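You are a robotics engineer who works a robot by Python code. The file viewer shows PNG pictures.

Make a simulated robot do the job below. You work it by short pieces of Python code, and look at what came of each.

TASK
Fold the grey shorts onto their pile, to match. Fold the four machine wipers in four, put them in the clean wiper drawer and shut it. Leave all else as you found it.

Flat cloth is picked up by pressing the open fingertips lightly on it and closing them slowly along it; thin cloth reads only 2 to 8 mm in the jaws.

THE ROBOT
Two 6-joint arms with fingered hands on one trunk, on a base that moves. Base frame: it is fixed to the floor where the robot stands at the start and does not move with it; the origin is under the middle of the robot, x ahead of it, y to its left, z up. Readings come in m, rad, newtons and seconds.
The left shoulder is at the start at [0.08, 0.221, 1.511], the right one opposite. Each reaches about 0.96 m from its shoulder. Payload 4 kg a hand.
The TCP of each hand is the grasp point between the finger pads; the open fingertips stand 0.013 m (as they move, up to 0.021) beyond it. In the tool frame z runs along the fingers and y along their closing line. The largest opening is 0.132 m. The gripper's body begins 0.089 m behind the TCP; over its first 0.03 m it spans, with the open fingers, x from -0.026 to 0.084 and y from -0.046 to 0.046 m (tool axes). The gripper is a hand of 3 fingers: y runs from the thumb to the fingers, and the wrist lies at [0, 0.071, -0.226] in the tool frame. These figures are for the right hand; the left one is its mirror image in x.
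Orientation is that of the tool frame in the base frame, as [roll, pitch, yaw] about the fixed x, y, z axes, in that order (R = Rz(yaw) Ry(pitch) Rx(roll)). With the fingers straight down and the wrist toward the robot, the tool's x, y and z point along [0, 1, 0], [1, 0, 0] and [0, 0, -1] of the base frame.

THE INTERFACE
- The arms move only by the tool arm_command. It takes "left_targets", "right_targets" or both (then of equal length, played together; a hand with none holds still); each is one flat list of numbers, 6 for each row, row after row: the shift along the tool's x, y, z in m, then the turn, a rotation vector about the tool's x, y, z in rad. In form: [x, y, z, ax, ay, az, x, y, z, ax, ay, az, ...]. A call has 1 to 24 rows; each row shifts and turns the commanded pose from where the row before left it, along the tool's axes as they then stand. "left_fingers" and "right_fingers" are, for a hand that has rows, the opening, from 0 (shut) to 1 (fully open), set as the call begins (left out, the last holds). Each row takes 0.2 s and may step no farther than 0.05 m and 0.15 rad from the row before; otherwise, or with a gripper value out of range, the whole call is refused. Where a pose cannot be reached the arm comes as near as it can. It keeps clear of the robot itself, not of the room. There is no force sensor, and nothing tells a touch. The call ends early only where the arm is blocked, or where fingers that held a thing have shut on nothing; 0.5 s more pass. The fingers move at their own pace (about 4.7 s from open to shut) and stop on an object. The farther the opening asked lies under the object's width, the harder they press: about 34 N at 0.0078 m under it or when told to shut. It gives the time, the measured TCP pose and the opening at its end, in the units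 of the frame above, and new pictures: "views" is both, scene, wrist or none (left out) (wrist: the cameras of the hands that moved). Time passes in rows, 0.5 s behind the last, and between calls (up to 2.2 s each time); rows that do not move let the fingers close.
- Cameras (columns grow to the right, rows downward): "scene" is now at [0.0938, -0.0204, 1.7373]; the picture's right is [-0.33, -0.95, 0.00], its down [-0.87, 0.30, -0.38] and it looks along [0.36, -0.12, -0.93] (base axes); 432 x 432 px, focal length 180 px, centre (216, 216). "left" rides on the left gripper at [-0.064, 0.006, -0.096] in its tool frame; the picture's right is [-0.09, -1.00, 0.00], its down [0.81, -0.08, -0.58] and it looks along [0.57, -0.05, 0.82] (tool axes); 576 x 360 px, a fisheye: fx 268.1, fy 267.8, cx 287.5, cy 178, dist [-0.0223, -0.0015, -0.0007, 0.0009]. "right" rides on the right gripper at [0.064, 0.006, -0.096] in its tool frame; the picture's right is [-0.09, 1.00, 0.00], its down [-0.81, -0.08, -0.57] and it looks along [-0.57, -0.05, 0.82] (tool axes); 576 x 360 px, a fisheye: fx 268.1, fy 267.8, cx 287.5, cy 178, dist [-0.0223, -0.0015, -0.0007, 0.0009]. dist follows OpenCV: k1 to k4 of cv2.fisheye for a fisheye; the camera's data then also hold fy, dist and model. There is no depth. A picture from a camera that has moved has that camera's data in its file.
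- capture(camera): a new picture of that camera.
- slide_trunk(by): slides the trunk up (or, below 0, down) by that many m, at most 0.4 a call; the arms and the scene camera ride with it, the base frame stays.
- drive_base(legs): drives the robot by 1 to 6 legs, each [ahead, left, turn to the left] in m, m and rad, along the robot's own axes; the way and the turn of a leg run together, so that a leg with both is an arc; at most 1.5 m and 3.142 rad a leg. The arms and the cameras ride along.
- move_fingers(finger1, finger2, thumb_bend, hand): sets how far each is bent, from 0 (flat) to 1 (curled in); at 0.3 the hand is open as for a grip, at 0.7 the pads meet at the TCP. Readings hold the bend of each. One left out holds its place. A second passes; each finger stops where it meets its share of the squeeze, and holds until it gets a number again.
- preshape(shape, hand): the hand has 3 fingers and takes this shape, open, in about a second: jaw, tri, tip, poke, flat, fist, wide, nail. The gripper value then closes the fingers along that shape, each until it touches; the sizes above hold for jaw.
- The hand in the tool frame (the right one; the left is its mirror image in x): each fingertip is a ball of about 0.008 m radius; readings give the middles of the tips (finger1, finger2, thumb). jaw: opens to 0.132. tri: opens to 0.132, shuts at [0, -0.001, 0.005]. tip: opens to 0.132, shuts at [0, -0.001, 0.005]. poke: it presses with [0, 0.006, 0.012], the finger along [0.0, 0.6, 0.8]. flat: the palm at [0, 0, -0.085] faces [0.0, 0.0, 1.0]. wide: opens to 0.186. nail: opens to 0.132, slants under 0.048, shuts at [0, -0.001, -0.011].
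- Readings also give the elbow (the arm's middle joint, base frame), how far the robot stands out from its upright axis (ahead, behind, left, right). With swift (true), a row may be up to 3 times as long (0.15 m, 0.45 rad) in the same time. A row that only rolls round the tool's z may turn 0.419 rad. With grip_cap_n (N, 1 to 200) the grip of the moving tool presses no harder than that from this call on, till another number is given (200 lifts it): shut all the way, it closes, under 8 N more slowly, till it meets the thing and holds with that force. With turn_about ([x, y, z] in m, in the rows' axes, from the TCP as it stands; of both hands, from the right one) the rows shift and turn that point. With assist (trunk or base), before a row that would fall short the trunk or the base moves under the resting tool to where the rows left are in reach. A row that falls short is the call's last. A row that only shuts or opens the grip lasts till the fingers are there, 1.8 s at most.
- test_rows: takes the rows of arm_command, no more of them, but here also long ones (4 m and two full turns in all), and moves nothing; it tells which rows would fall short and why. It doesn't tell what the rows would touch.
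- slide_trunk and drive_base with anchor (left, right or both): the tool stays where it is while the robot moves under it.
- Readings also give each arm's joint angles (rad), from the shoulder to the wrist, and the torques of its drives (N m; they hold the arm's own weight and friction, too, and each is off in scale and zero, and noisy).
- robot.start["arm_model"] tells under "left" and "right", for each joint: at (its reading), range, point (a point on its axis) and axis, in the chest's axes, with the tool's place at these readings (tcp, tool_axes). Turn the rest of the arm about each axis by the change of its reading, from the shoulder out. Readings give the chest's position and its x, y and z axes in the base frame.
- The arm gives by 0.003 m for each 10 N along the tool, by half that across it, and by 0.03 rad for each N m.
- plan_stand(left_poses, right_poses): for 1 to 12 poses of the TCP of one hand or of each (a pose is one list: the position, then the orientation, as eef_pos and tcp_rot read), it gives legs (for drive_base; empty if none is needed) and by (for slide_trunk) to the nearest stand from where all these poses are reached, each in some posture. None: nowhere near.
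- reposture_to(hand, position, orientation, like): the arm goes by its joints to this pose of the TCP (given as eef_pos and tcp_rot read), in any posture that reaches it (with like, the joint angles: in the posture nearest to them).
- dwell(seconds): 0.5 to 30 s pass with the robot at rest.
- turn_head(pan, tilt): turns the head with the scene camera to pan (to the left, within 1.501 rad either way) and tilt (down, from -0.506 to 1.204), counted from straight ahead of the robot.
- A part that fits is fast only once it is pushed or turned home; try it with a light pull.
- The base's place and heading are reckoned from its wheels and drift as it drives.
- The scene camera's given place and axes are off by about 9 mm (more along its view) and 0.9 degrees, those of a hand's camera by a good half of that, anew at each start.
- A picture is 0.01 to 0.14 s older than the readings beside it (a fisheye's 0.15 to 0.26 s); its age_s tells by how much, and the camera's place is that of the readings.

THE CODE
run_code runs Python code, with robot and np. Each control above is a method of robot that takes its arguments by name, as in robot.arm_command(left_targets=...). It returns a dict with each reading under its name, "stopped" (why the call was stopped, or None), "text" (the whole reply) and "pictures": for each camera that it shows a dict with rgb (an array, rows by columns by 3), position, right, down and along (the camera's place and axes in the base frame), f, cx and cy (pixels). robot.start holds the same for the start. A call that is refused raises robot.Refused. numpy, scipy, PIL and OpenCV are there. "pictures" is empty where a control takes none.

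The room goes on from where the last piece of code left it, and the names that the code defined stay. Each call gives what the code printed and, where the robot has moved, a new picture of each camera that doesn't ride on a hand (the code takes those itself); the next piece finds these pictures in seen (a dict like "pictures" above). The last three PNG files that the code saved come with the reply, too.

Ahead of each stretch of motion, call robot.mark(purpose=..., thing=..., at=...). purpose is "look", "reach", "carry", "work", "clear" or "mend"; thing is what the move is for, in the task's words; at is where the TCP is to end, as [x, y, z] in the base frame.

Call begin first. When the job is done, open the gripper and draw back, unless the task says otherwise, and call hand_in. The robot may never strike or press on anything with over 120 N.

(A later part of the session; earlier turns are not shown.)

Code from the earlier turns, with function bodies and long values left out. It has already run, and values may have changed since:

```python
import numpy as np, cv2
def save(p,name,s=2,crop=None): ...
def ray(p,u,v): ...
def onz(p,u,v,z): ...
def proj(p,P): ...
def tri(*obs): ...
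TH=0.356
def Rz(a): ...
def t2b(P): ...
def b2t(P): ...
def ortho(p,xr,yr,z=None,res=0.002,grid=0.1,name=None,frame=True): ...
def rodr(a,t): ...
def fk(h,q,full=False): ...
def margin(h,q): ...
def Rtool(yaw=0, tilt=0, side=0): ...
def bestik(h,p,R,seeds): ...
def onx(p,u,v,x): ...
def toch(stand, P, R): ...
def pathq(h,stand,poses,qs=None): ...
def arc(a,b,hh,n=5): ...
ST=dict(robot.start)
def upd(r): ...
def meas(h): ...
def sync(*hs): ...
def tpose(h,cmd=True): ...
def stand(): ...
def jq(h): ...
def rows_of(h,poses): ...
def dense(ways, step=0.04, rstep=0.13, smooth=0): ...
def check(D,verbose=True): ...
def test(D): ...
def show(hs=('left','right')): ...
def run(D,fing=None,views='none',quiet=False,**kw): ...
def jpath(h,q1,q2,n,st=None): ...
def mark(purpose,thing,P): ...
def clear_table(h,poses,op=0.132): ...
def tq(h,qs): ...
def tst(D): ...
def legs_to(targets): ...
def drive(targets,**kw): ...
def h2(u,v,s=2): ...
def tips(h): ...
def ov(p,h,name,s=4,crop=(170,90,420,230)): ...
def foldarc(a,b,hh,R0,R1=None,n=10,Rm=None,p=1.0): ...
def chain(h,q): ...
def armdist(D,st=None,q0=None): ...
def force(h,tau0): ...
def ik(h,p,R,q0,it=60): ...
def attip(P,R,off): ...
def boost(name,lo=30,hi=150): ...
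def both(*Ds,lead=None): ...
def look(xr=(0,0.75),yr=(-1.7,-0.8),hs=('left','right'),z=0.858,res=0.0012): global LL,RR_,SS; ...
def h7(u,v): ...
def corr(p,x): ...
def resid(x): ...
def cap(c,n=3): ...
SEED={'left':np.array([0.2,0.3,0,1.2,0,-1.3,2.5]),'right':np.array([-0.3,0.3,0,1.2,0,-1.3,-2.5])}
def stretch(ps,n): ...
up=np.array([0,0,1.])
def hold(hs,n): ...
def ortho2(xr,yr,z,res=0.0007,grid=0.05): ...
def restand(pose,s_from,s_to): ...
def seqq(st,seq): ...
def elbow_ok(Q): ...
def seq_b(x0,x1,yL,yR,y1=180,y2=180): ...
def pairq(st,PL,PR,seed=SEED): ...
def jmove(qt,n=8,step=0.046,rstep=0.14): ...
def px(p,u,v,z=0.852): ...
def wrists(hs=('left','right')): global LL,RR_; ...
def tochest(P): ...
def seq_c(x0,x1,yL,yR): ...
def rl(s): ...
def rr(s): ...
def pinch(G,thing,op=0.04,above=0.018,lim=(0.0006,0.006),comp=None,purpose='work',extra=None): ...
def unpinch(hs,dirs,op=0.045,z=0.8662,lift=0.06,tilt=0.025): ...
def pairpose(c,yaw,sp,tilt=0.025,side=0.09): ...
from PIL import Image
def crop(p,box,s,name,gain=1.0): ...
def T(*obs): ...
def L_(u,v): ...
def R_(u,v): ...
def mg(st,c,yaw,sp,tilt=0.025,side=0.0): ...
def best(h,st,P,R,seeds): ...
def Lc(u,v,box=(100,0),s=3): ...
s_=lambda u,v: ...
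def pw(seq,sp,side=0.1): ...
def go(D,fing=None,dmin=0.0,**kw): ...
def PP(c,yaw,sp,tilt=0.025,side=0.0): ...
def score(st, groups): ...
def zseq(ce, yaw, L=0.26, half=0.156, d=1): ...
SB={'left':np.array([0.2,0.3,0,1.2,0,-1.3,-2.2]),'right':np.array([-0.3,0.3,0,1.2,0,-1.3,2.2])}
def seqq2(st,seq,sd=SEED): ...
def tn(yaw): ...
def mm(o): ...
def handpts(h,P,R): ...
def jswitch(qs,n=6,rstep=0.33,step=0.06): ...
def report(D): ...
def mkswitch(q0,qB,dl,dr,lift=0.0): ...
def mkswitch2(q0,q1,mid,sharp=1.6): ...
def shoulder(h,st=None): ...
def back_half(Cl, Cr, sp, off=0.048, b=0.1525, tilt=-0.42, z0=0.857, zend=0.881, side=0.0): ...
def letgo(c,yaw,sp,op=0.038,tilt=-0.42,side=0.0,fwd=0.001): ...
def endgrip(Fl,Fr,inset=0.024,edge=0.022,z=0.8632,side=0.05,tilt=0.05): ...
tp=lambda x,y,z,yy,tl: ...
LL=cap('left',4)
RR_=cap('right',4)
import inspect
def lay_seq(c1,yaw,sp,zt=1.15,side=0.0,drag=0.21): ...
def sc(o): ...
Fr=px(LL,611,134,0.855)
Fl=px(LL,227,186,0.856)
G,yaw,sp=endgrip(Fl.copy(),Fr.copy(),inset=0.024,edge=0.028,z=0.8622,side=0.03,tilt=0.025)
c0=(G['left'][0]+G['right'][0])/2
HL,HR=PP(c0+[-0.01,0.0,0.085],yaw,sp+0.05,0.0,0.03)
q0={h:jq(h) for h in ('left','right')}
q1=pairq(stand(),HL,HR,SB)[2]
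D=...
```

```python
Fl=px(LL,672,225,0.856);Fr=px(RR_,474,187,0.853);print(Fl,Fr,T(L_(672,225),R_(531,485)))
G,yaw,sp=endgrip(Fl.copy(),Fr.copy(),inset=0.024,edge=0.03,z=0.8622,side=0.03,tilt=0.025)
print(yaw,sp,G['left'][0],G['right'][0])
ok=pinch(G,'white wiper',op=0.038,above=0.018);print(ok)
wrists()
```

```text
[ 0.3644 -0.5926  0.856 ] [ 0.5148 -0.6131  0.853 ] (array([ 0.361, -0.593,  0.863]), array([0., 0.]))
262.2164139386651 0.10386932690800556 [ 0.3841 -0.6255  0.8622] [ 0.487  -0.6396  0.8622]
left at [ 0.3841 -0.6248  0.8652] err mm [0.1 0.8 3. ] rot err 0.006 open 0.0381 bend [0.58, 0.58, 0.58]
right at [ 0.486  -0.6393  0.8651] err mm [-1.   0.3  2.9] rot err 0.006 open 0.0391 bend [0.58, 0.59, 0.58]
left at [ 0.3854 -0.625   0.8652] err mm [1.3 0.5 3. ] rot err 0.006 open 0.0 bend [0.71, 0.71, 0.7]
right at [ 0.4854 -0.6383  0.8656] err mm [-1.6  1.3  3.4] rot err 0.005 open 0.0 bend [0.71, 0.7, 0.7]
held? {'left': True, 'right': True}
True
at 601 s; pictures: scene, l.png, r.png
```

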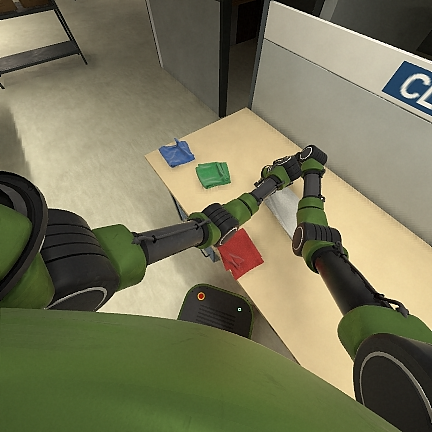

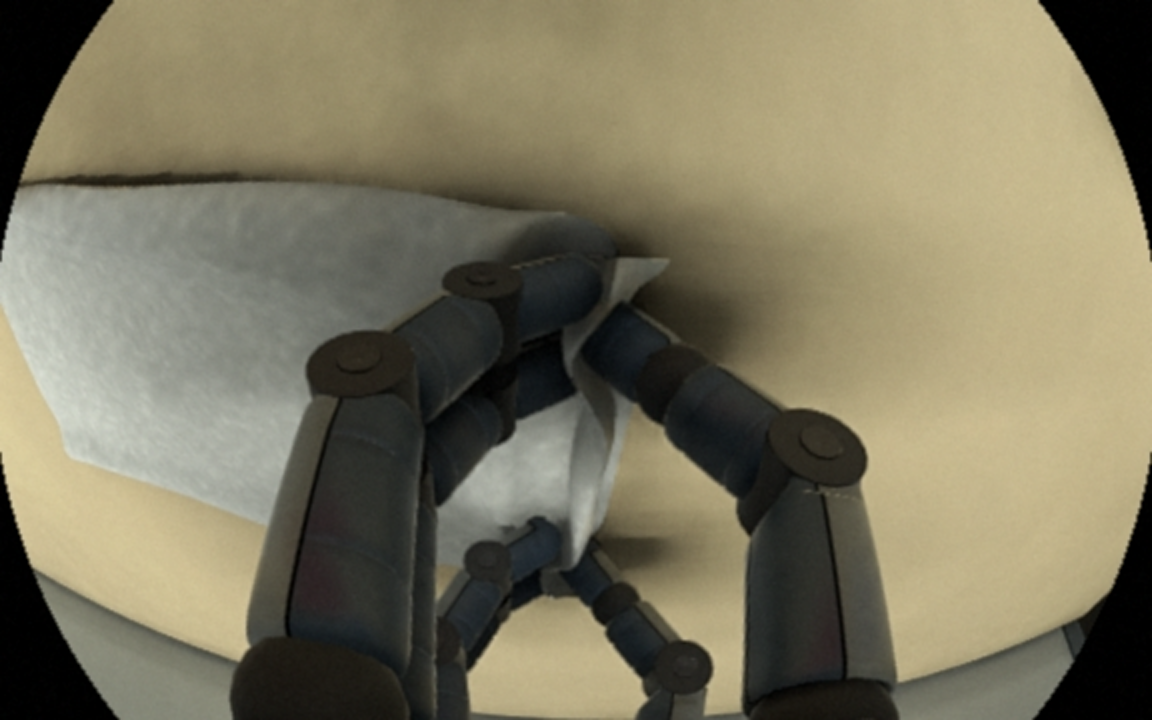

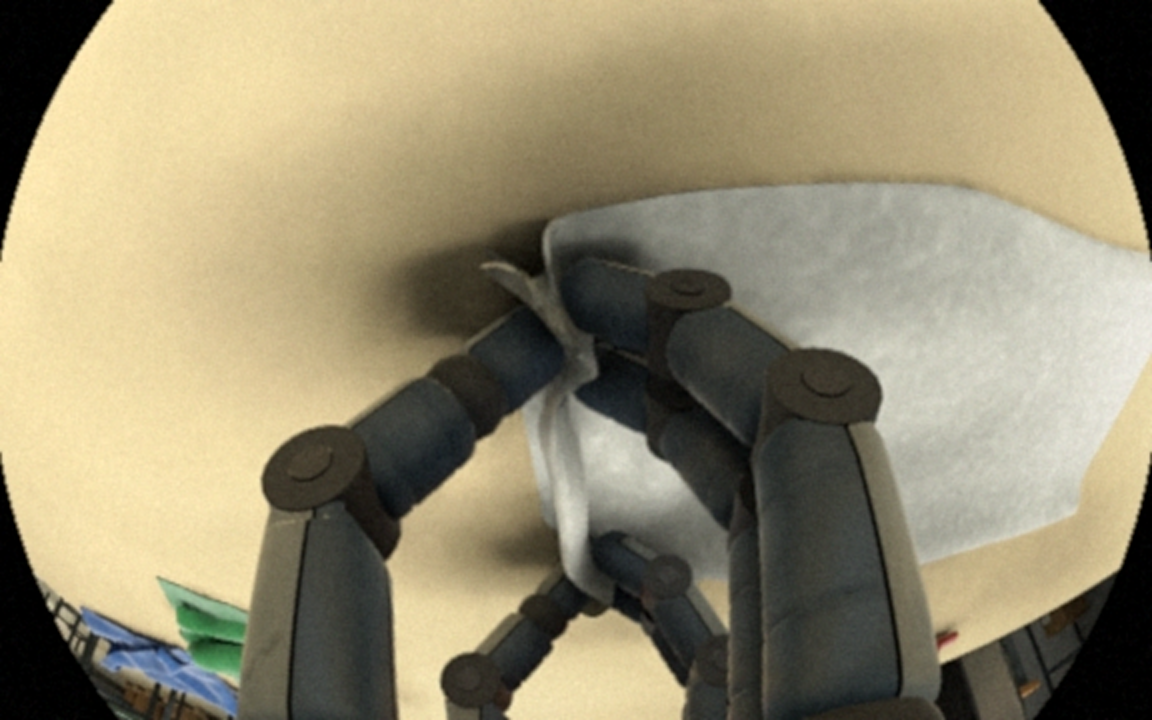

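```python
c0=(G['left'][0]+G['right'][0])/2;t,n=tn(yaw);spw=sp-0.002
S=[(c0+up*0.03-t*0.004,yaw,-0.05),(c0+up*0.17+np.array([-0.035,0.01,0]),259,-0.35),(np.array([0.36,-0.56,1.19]),255,-0.6)]
D=dense(pw(S,spw,side=0.03),step=[0.015,0.04,0.04],smooth=1)
mark('work','white wiper',S[-1][0])
r=go(D,dmin=0.08)
wrists()
```

```text
left 11 rows, min margin 0.327 at 5, max dq 0.13 end q [-0.6   0.67  0.    1.79 -1.17 -1.6  -2.47]
right 11 rows, min margin 0.196 at 10, max dq 0.15 end q [-0.13  0.64  0.    1.83  0.59 -1.29  2.81]
every row is in reach armdist 0.084
left at [ 0.3099 -0.5455  1.1903] err mm [-0.9  1.3  0.3] rot err 0.004 open 0.0 bend [0.71, 0.71, 0.71]
right at [ 0.4062 -0.572   1.1894] err mm [-3.   1.1 -0.6] rot err 0.004 open 0.0 bend [0.71, 0.71, 0.71]
at 605 s; pictures: scene, l.png, r.png
```

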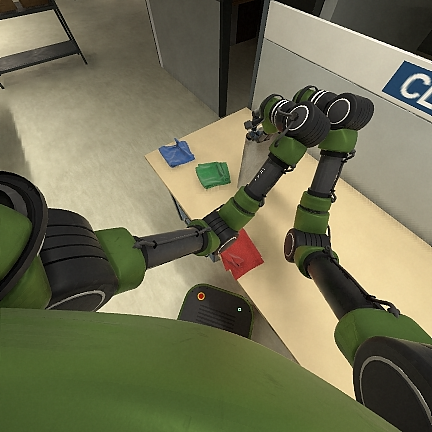

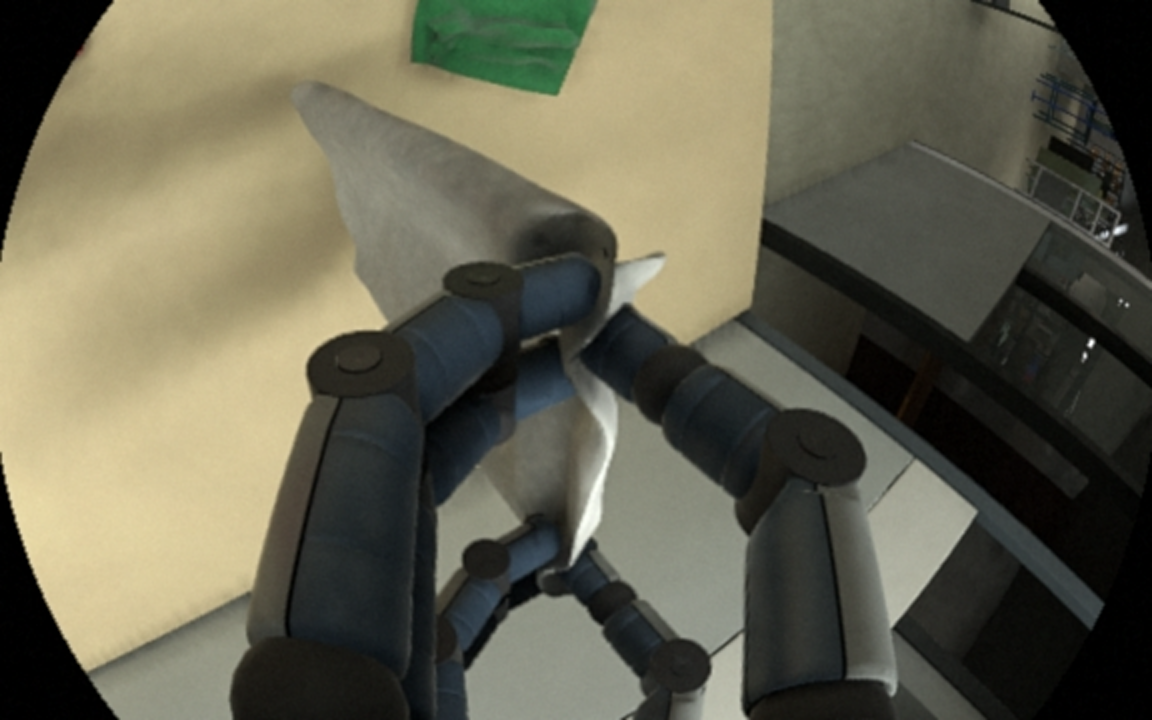

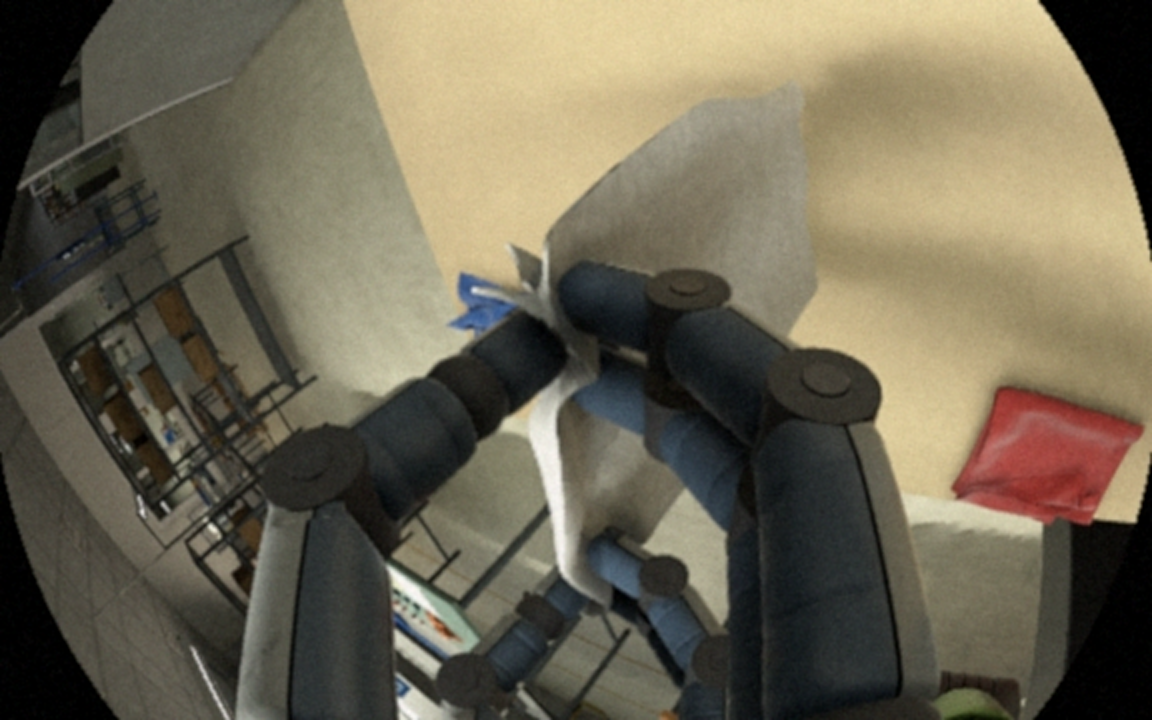

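```python
print(T(L_(296,92),R_(817,287)),T(L_(356,270),R_(795,85)))
yaw=254;t,n=tn(yaw);c1=np.array([0.36,-0.56,0])
S=[(c1-t*0.022+up*1.145,yaw,-0.56),(c1-t*0.09+up*1.102,yaw,-0.5),(c1-t*0.205+up*1.0,yaw,-0.38)]
D=dense(pw(S,spw-0.002,side=0.03),step=0.025,smooth=1)
mark('work','white wiper',S[-1][0])
r=go(D,dmin=0.08)
wrists();ortho2((0.17,0.5),(-0.82,-0.48),0.853,res=0.0006)
```

```text
(array([ 0.285, -0.557,  0.916]), array([0.006, 0.006])) (array([ 0.428, -0.563,  0.906]), array([0.005, 0.005]))
left 12 rows, min margin 0.164 at 11, max dq 0.05 end q [-0.94  0.38  0.    1.75 -1.15 -1.84 -2.04]
right 12 rows, min margin 0.205 at 0, max dq 0.05 end q [ 0.11  0.09  0.    2.17  0.7  -1.4   2.57]
every row is in reach armdist 0.093
left at [ 0.2557 -0.7426  0.9997] err mm [ 0.2  0.7 -0.3] rot err 0.005 open 0.0 bend [0.71, 0.71, 0.71]
right at [ 0.3502 -0.7707  0.9997] err mm [-1.3  0.2 -0.3] rot err 0.005 open 0.0 bend [0.71, 0.71, 0.71]
at 608 s; pictures: scene, l.png, r.png, o2.png
```

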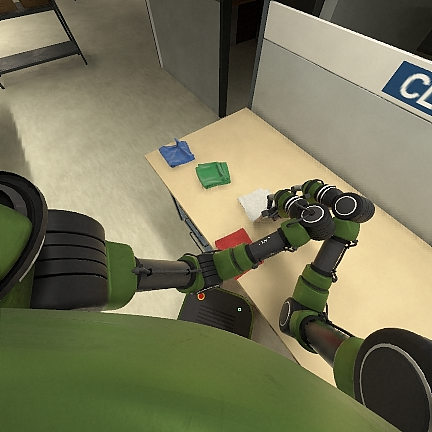

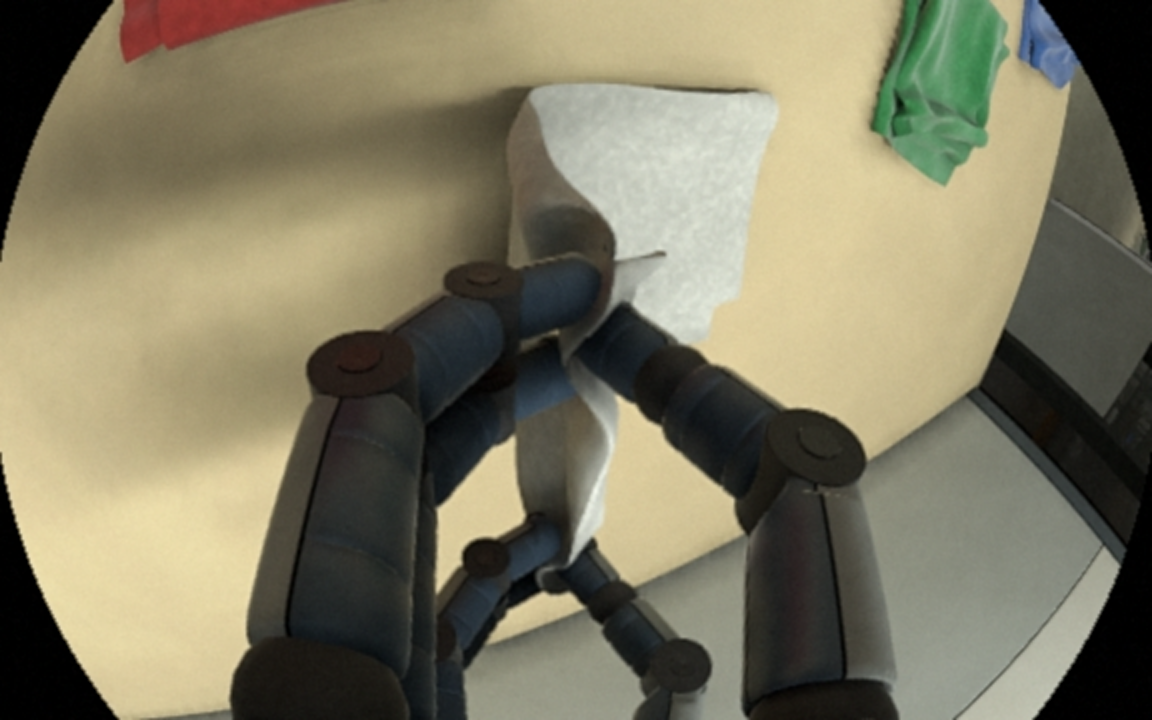

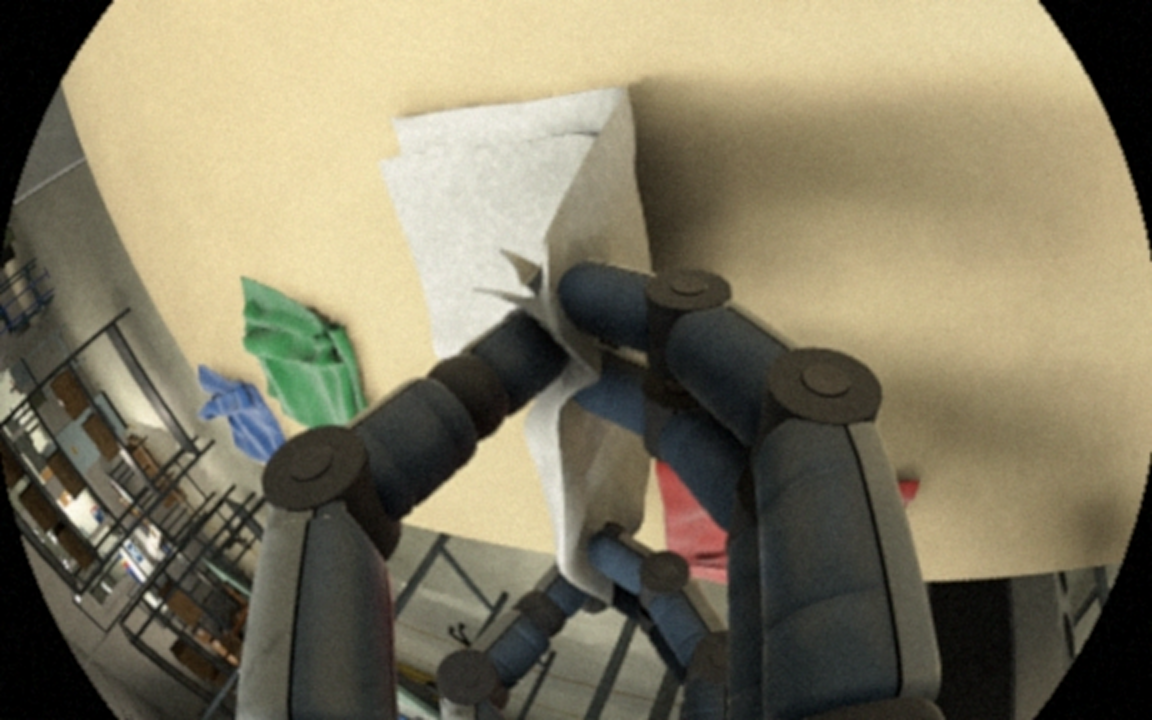

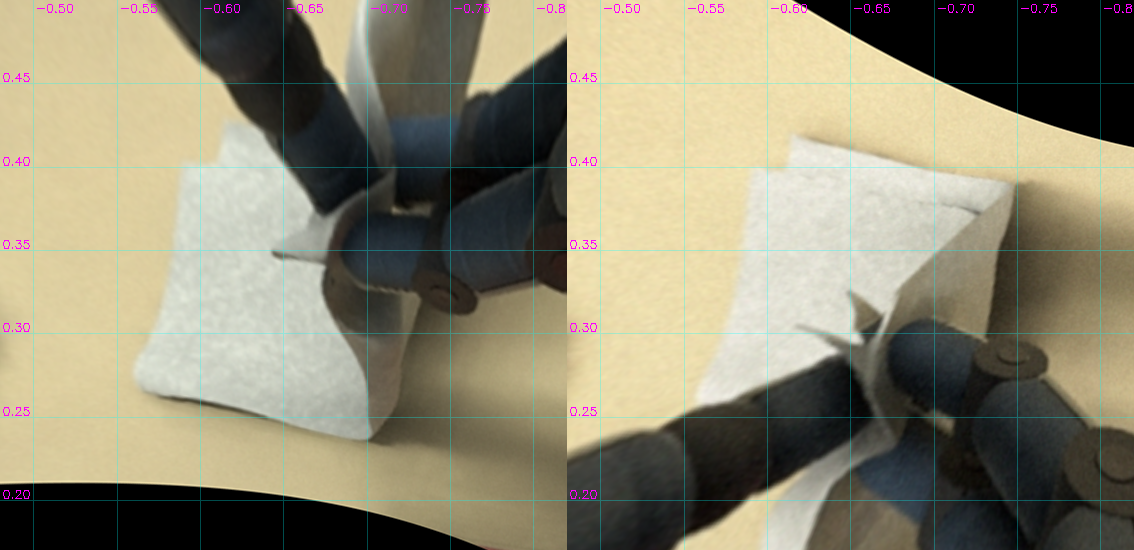

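```python
Cl=np.array([0.266,-0.561,0.854]);Cr=np.array([0.413,-0.602,0.854])
S,tb,yb=back_half(Cl.copy(),Cr.copy(),spw,off=0.046,b=0.158,z0=0.859,zend=0.882)
print(yb,[np.round(s[0],3) for s in S])
D=dense(pw(S,spw-0.002,side=0.03),step=0.02,smooth=1)
mark('work','white wiper',S[-1][0])
r=go(D,dmin=0.08)
wrists();ortho2((0.17,0.5),(-0.82,-0.48),0.856,res=0.0006)
```

```text
254.41559883309557 [array([ 0.296, -0.738,  0.979]), array([ 0.306, -0.701,  0.955]), array([ 0.315, -0.669,  0.924]), array([ 0.324, -0.639,  0.892]), array([ 0.327, -0.626,  0.882])]
left 10 rows, min margin 0.180 at 0, max dq 0.05 end q [-0.68  0.28  0.    1.52 -1.07 -1.47 -1.85]
right 10 rows, min margin 0.425 at 0, max dq 0.06 end q [-0.11  0.19  0.    1.64  0.69 -0.93  2.43]
every row is in reach armdist 0.094
left at [ 0.2788 -0.6118  0.8819] err mm [-0.2  0.5 -0.1] rot err 0.005 open 0.0 bend [0.71, 0.71, 0.71]
right at [ 0.3737 -0.6387  0.8825] err mm [-1.5  0.5  0.5] rot err 0.005 open 0.0 bend [0.71, 0.71, 0.71]
at 611 s; pictures: scene, l.png, r.png, o2.png
```

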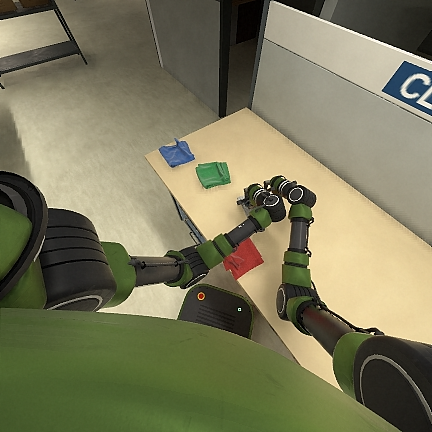

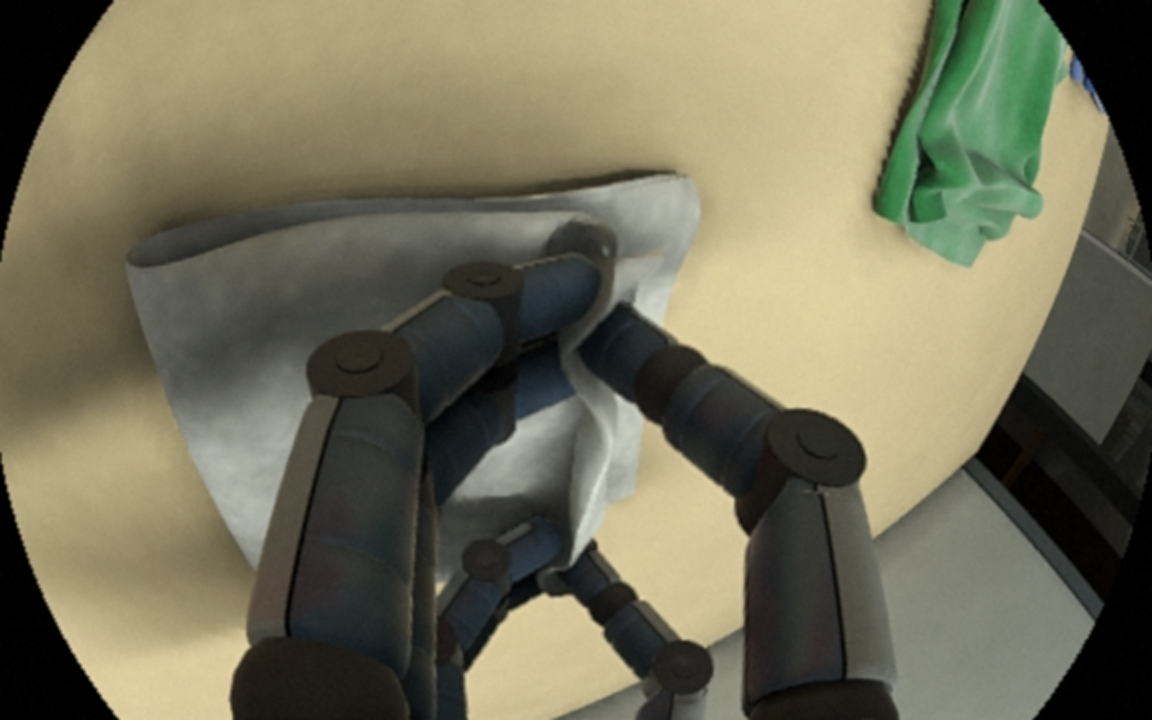

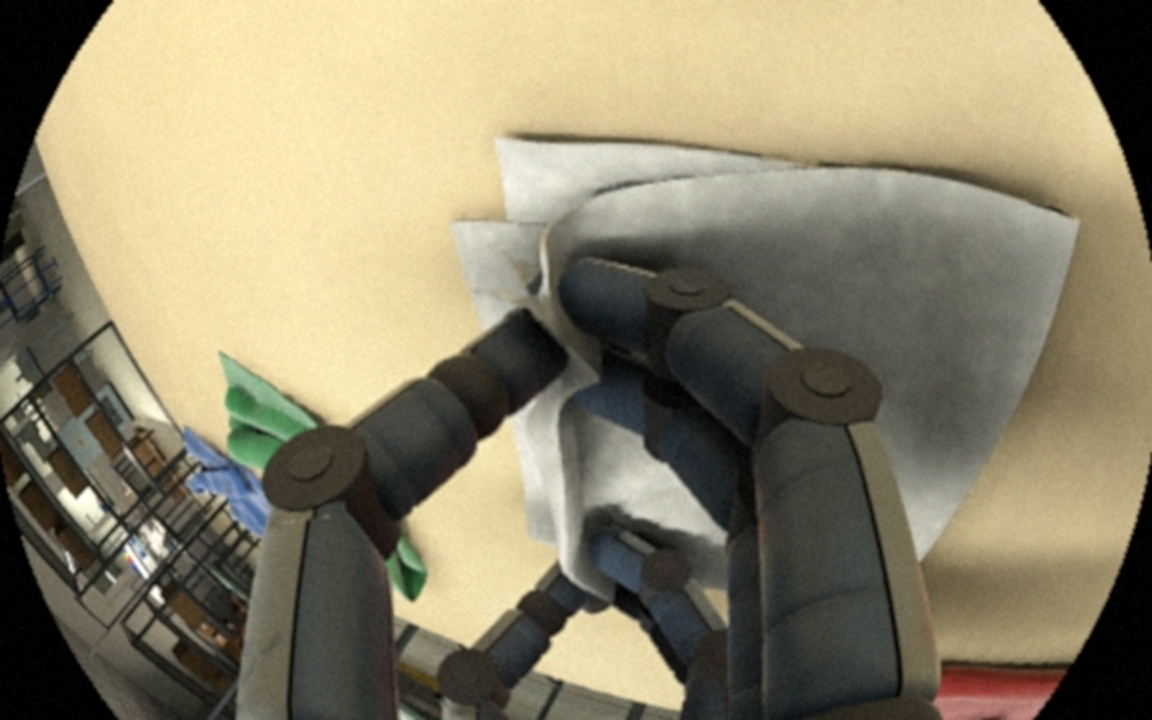

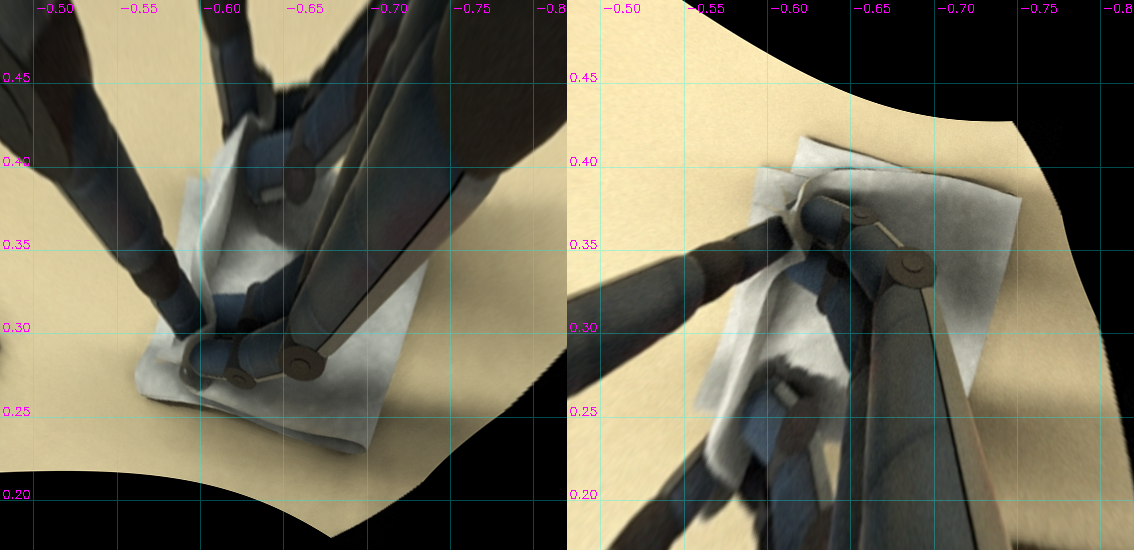

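```python
print(tpose('left',False)[0],tpose('right',False)[0],np.round(S[-1][0],3),yb)
tb,nb=tn(yb)
c=S[-1][0]+tb*0.001-up*0.002
mark('clear','white wiper',c+up*0.085)
r=letgo(c,yb,spw-0.002,op=0.038,tilt=-0.42,side=0.03,fwd=0.0018)
wrists();ortho2((0.17,0.5),(-0.82,-0.48),0.856,res=0.0006)
```

```text
[ 0.2788 -0.6118  0.8819] [ 0.3737 -0.6387  0.8825] [ 0.327 -0.626  0.882] 254.41559883309557
left 9 rows, min margin 0.393 at 8, max dq 0.06 end q [-0.72  0.33  0.    1.71 -1.08 -1.61 -2.04]
right 9 rows, min margin 0.425 at 8, max dq 0.09 end q [-0.09  0.21  0.    1.87  0.62 -1.13  2.58]
every row is in reach armdist 0.097
left at [ 0.2732 -0.631   0.9648] err mm [-0.5  0.7 -0.2] rot err 0.005 open 0.0398 bend [0.59, 0.58, 0.58]
right at [ 0.3678 -0.6568  0.9653] err mm [-2.1  1.7  0.3] rot err 0.003 open 0.0388 bend [0.58, 0.58, 0.58]
at 614 s; pictures: scene, l.png, r.png, o2.png
```

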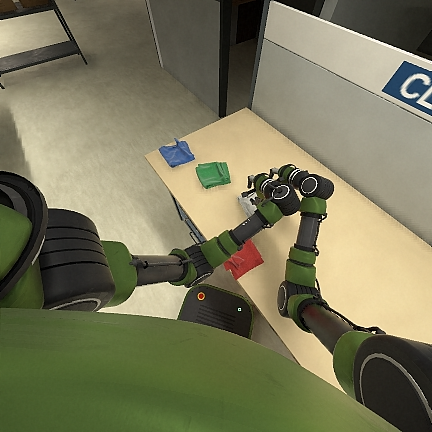

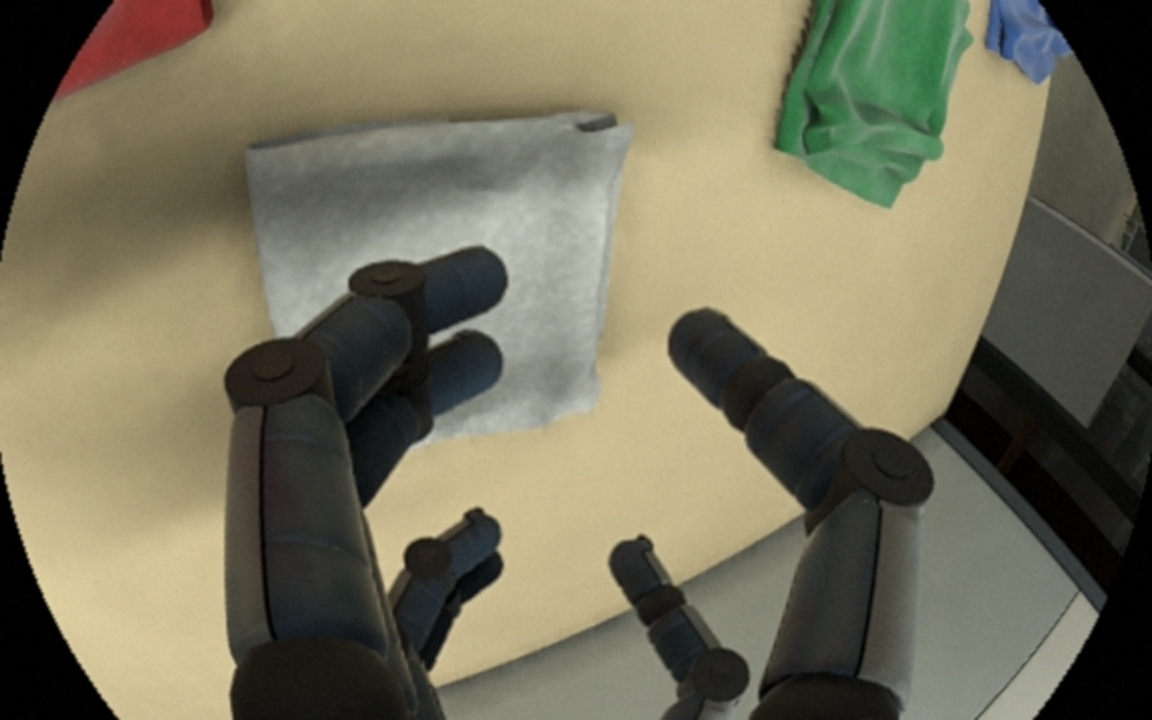

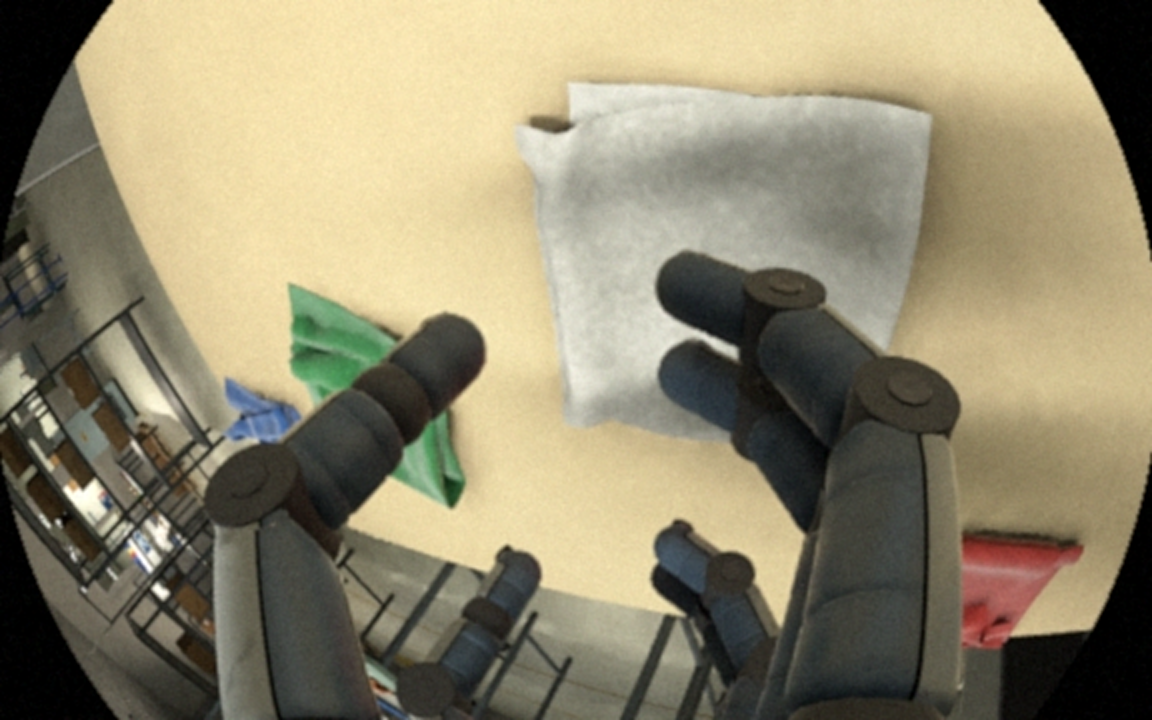

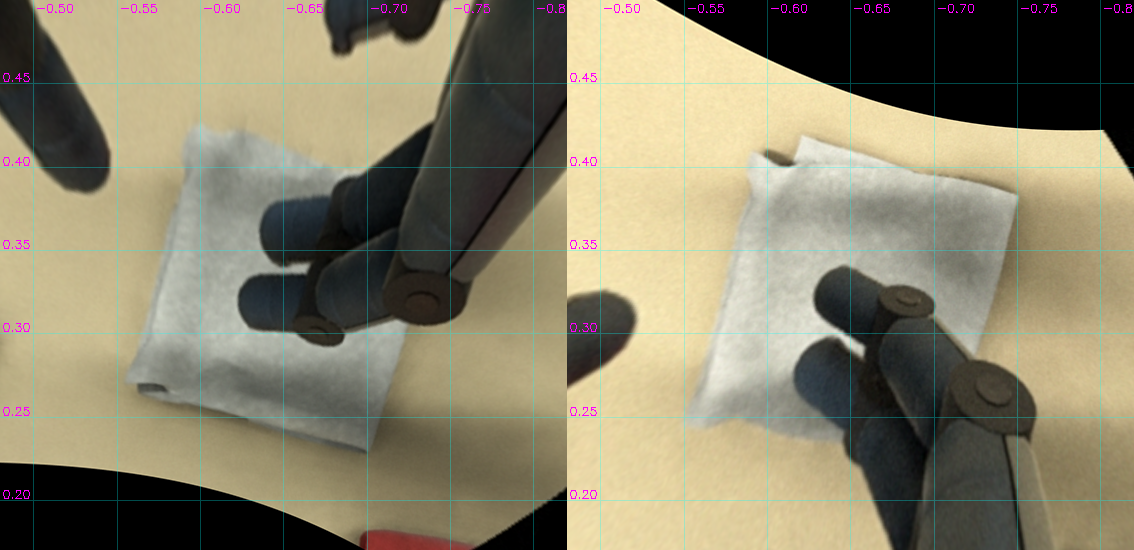

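```python
print('start in table frame',b2t([0,0,0]),'TH',TH)
print({k:v for k,v in ST.items() if k not in ('pictures','text')})
print(ST.get('text','')[:2500])
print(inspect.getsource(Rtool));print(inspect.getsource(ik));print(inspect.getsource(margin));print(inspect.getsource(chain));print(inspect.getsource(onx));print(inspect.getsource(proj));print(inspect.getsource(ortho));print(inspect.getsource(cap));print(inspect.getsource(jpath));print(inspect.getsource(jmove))
print(SEED,SB);print([j['range'] for j in robot.start['arm_model']['left']['joints']] if 'joints' in robot.start['arm_model']['left'] else robot.start['arm_model']['left'])
```

```text
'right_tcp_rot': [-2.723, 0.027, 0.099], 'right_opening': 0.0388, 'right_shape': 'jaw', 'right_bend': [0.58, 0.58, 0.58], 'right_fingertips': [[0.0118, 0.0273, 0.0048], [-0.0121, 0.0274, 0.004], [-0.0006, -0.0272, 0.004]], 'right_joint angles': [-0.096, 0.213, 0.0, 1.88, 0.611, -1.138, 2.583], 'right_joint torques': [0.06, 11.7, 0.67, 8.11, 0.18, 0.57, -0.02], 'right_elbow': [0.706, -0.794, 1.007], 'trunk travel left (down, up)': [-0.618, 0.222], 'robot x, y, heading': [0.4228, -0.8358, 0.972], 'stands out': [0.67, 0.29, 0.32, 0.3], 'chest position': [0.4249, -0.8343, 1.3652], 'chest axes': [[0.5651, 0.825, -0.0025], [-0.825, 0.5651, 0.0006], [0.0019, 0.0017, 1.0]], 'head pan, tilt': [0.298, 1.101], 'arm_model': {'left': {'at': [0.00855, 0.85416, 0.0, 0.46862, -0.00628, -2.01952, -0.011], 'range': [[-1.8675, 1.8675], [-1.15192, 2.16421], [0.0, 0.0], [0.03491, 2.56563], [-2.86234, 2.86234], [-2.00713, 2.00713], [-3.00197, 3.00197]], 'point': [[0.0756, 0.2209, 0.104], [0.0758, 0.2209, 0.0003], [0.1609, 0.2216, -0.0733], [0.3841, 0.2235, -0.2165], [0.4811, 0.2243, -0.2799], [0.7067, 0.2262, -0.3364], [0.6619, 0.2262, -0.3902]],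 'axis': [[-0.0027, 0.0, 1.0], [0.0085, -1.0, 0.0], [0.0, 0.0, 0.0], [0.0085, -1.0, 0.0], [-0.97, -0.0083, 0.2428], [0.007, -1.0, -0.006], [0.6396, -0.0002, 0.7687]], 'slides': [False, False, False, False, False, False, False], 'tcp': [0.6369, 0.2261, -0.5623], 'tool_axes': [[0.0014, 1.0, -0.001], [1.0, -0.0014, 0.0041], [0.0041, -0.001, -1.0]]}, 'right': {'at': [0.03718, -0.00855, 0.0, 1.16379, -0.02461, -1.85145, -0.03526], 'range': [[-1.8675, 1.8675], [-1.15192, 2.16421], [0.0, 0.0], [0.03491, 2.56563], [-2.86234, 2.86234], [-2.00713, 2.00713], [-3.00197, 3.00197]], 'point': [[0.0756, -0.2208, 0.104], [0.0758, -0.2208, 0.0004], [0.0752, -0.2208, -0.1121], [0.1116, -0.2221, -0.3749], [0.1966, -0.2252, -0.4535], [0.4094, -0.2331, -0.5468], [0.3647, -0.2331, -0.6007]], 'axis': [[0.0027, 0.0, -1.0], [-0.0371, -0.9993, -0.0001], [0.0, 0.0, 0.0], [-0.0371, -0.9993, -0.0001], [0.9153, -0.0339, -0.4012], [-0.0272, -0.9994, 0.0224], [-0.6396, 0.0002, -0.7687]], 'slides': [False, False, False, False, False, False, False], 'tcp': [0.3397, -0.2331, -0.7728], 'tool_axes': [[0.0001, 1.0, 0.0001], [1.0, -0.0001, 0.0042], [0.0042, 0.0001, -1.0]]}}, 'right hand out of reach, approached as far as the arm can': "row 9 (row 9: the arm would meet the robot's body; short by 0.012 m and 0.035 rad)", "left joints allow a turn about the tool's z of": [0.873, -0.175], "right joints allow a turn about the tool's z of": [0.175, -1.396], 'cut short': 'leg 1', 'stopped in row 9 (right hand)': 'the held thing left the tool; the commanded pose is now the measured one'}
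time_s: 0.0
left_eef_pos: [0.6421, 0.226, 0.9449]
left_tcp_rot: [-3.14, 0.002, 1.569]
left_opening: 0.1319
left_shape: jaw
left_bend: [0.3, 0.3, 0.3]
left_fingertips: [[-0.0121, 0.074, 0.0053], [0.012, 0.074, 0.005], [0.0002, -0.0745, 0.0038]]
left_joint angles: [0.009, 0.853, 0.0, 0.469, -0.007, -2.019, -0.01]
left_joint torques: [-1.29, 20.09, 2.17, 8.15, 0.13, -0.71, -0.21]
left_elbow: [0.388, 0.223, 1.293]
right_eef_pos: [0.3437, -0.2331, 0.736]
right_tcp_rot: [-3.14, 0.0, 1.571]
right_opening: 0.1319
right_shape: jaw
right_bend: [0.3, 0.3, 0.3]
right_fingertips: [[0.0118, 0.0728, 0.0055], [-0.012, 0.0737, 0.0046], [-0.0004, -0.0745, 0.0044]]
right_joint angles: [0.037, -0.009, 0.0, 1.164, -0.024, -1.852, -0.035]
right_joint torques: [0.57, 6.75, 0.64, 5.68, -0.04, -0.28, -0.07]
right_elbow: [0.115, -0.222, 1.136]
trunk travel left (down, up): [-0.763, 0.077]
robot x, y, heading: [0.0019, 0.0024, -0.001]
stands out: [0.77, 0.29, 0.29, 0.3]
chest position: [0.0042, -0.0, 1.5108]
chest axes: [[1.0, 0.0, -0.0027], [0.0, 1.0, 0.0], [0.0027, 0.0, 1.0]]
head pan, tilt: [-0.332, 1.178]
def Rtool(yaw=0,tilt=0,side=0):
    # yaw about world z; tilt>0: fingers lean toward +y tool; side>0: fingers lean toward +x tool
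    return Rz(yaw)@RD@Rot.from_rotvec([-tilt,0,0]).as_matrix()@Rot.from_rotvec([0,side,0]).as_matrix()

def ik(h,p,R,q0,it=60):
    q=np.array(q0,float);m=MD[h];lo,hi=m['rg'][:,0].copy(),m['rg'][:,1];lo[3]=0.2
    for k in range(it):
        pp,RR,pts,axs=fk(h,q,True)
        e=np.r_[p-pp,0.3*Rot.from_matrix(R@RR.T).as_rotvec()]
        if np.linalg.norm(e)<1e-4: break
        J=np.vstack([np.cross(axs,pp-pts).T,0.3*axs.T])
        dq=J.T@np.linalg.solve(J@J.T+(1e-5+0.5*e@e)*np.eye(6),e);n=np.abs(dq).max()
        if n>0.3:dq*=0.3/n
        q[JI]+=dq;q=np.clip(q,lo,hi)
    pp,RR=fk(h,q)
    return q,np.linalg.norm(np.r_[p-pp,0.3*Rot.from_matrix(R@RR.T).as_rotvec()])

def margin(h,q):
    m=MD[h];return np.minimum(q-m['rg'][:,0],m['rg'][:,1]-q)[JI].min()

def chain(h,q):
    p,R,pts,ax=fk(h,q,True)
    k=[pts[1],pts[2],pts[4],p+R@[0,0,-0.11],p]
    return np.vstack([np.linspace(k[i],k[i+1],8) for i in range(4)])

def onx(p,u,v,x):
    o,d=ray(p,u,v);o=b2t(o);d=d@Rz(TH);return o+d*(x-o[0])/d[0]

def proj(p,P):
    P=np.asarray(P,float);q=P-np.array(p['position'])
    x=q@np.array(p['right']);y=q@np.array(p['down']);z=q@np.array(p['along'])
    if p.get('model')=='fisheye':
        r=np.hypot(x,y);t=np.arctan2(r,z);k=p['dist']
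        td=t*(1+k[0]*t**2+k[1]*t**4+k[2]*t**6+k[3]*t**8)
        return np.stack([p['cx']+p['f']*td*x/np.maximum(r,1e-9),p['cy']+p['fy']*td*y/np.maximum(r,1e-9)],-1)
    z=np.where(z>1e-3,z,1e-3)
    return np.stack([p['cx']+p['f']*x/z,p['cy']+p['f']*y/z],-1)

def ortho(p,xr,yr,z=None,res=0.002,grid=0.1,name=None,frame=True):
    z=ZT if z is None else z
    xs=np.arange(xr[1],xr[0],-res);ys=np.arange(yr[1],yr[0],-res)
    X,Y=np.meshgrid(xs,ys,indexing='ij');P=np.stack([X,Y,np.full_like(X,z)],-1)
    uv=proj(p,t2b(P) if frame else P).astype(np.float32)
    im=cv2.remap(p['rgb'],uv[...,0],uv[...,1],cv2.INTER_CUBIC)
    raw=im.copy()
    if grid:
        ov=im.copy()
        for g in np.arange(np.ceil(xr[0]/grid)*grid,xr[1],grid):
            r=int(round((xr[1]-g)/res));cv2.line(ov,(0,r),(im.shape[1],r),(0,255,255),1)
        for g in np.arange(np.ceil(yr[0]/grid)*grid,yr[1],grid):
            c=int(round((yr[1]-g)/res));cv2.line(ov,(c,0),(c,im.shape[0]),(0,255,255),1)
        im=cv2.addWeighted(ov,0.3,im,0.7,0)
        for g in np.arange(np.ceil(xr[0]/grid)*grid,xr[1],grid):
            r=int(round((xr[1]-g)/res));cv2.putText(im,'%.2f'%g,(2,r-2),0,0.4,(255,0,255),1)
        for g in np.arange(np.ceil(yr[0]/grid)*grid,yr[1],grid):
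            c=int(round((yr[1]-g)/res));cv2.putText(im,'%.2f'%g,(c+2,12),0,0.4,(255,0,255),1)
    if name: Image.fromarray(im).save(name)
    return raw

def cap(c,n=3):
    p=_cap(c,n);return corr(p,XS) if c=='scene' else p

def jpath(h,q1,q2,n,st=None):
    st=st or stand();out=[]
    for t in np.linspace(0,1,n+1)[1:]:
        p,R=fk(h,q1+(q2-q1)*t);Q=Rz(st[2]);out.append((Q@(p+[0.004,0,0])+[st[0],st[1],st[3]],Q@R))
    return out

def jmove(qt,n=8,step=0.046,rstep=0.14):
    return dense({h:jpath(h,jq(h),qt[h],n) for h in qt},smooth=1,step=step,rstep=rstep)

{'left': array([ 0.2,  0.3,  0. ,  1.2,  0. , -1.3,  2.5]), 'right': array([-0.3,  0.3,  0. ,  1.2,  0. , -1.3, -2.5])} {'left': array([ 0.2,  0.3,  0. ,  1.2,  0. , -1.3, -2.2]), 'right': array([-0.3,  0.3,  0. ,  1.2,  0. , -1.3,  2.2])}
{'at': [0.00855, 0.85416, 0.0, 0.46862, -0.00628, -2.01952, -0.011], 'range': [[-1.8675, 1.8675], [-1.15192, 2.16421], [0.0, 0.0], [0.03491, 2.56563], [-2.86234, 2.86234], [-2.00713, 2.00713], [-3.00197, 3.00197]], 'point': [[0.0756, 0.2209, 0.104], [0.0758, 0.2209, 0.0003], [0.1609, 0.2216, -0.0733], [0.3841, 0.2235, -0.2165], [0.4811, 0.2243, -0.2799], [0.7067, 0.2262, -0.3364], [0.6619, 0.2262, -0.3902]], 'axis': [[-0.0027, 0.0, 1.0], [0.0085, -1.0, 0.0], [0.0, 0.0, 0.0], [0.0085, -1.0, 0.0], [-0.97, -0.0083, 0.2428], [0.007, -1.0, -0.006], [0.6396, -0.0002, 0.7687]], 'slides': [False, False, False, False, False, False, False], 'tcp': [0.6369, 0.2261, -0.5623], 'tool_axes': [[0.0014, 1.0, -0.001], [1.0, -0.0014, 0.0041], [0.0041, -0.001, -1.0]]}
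at 614 s; pictures: none, as the robot has not moved
```

```python
print('start in table frame',np.round(b2t([0,0,0]),3),'TH',TH)
stD=(-0.62,-0.45,0.0,1.365)
for h in ('left','right'): print(h,np.round(restand(tpose(h),stand(),stD)[0],3))
SS=cap('scene');ortho(SS,(-1.3,0.3),(-1.5,0.6),res=0.003,name='f.png',z=0.0,grid=0.2)
ortho(RR_,(-1.6,0.3),(-1.6,0.8),res=0.003,name='f2.png',z=0.0,grid=0.2)
ortho(robot.start['pictures']['scene'],(-1.6,0.3),(-1.6,0.8),res=0.003,name='f3.png',z=0.0,grid=0.2);None
```

```text
start in table frame [-0.295 -0.026  0.   ] TH 0.356
left [-0.054 -0.452  0.965]
right [ 0.009 -0.53   0.965]
at 614 s; pictures: f.png, f2.png, f3.png
```

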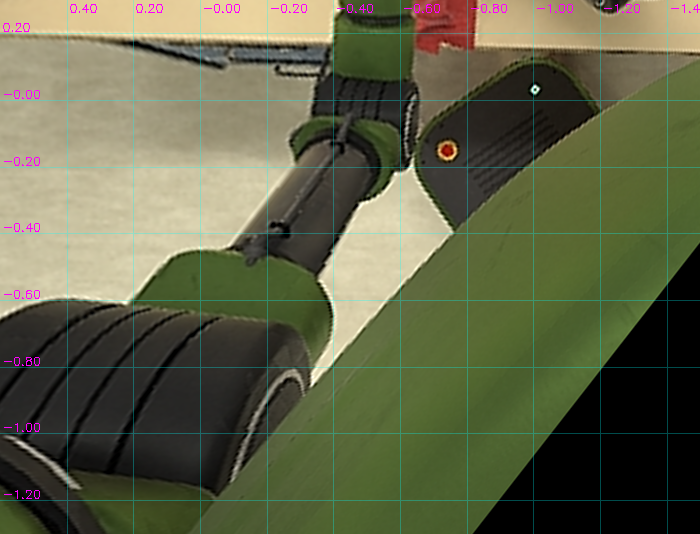

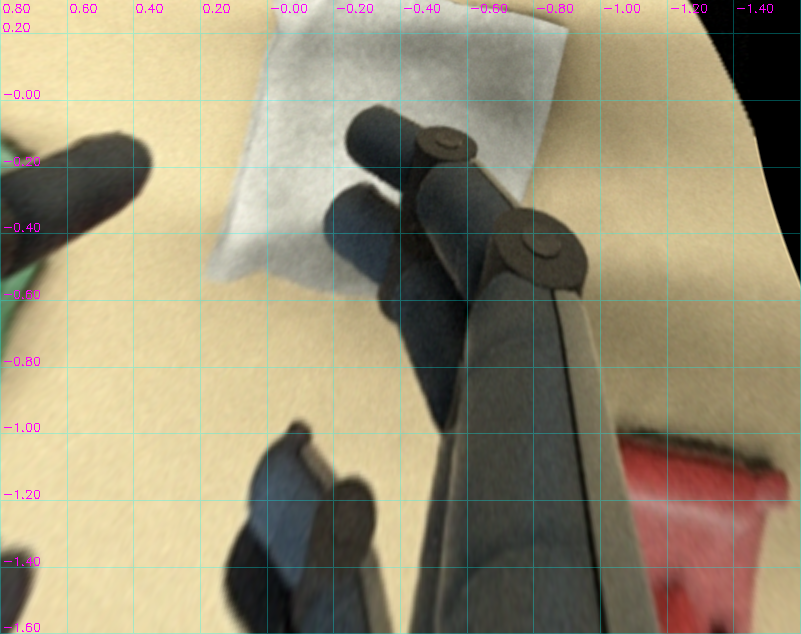

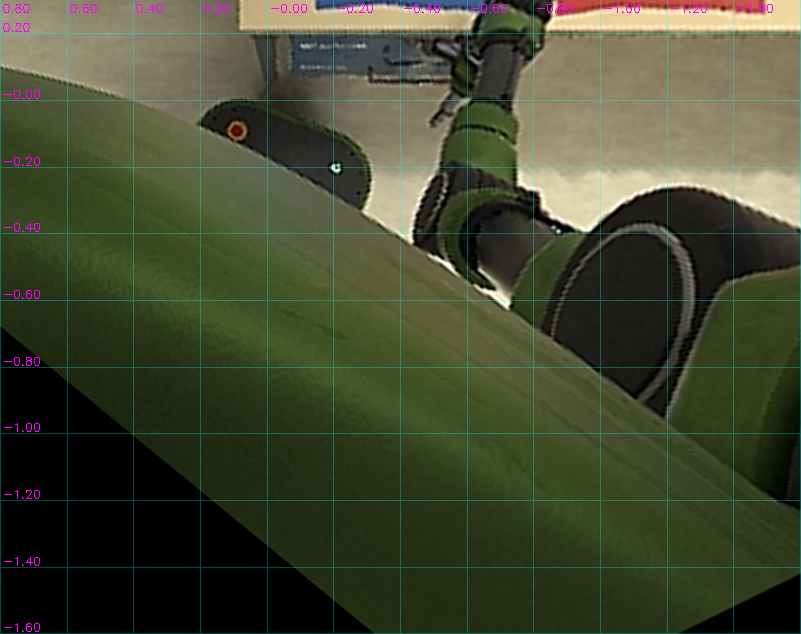

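```python
mark('reach','clean wiper drawer',[-0.05,-0.45,0.965])
r=drive([(-0.62,-0.45,0.0)])
SS=cap('scene',4);wrists()
def front(p,yr,zr,x,res=0.001,name='fr.png',gain=1.5,grid=0.1):
    zs=np.arange(zr[1],zr[0],-res);ys=np.arange(yr[1],yr[0],-res)
    Zz,Y=np.meshgrid(zs,ys,indexing='ij');P=np.stack([np.full_like(Y,x),Y,Zz],-1)
    uv=proj(p,t2b(P)).astype(np.float32);im=cv2.remap(p['rgb'],uv[...,0],uv[...,1],cv2.INTER_CUBIC)
    im=np.clip(im.astype(float)*gain,0,255).astype(np.uint8)
    for g in np.arange(np.ceil(zr[0]/grid)*grid,zr[1],grid):
        r_=int(round((zr[1]-g)/res));cv2.line(im,(0,r_),(25,r_),(0,255,255),1);cv2.putText(im,'%.2f'%g,(2,r_-2),0,0.4,(255,0,255),1)
    for g in np.arange(np.ceil(yr[0]/grid)*grid,yr[1],grid):
        c_=int(round((yr[1]-g)/res));cv2.line(im,(c_,0),(c_,25),(0,255,255),1);cv2.putText(im,'%.2f'%g,(c_+2,12),0,0.4,(255,0,255),1)
    Image.fromarray(im).save(name)
front(SS,(-0.75,0.05),(0.0,0.9),0.07,name='fs.png')
```

```text
stopped None stand [-0.622 -0.457 -0.002  1.365]
at 618 s; pictures: scene, l.png, r.png, fs.png
```

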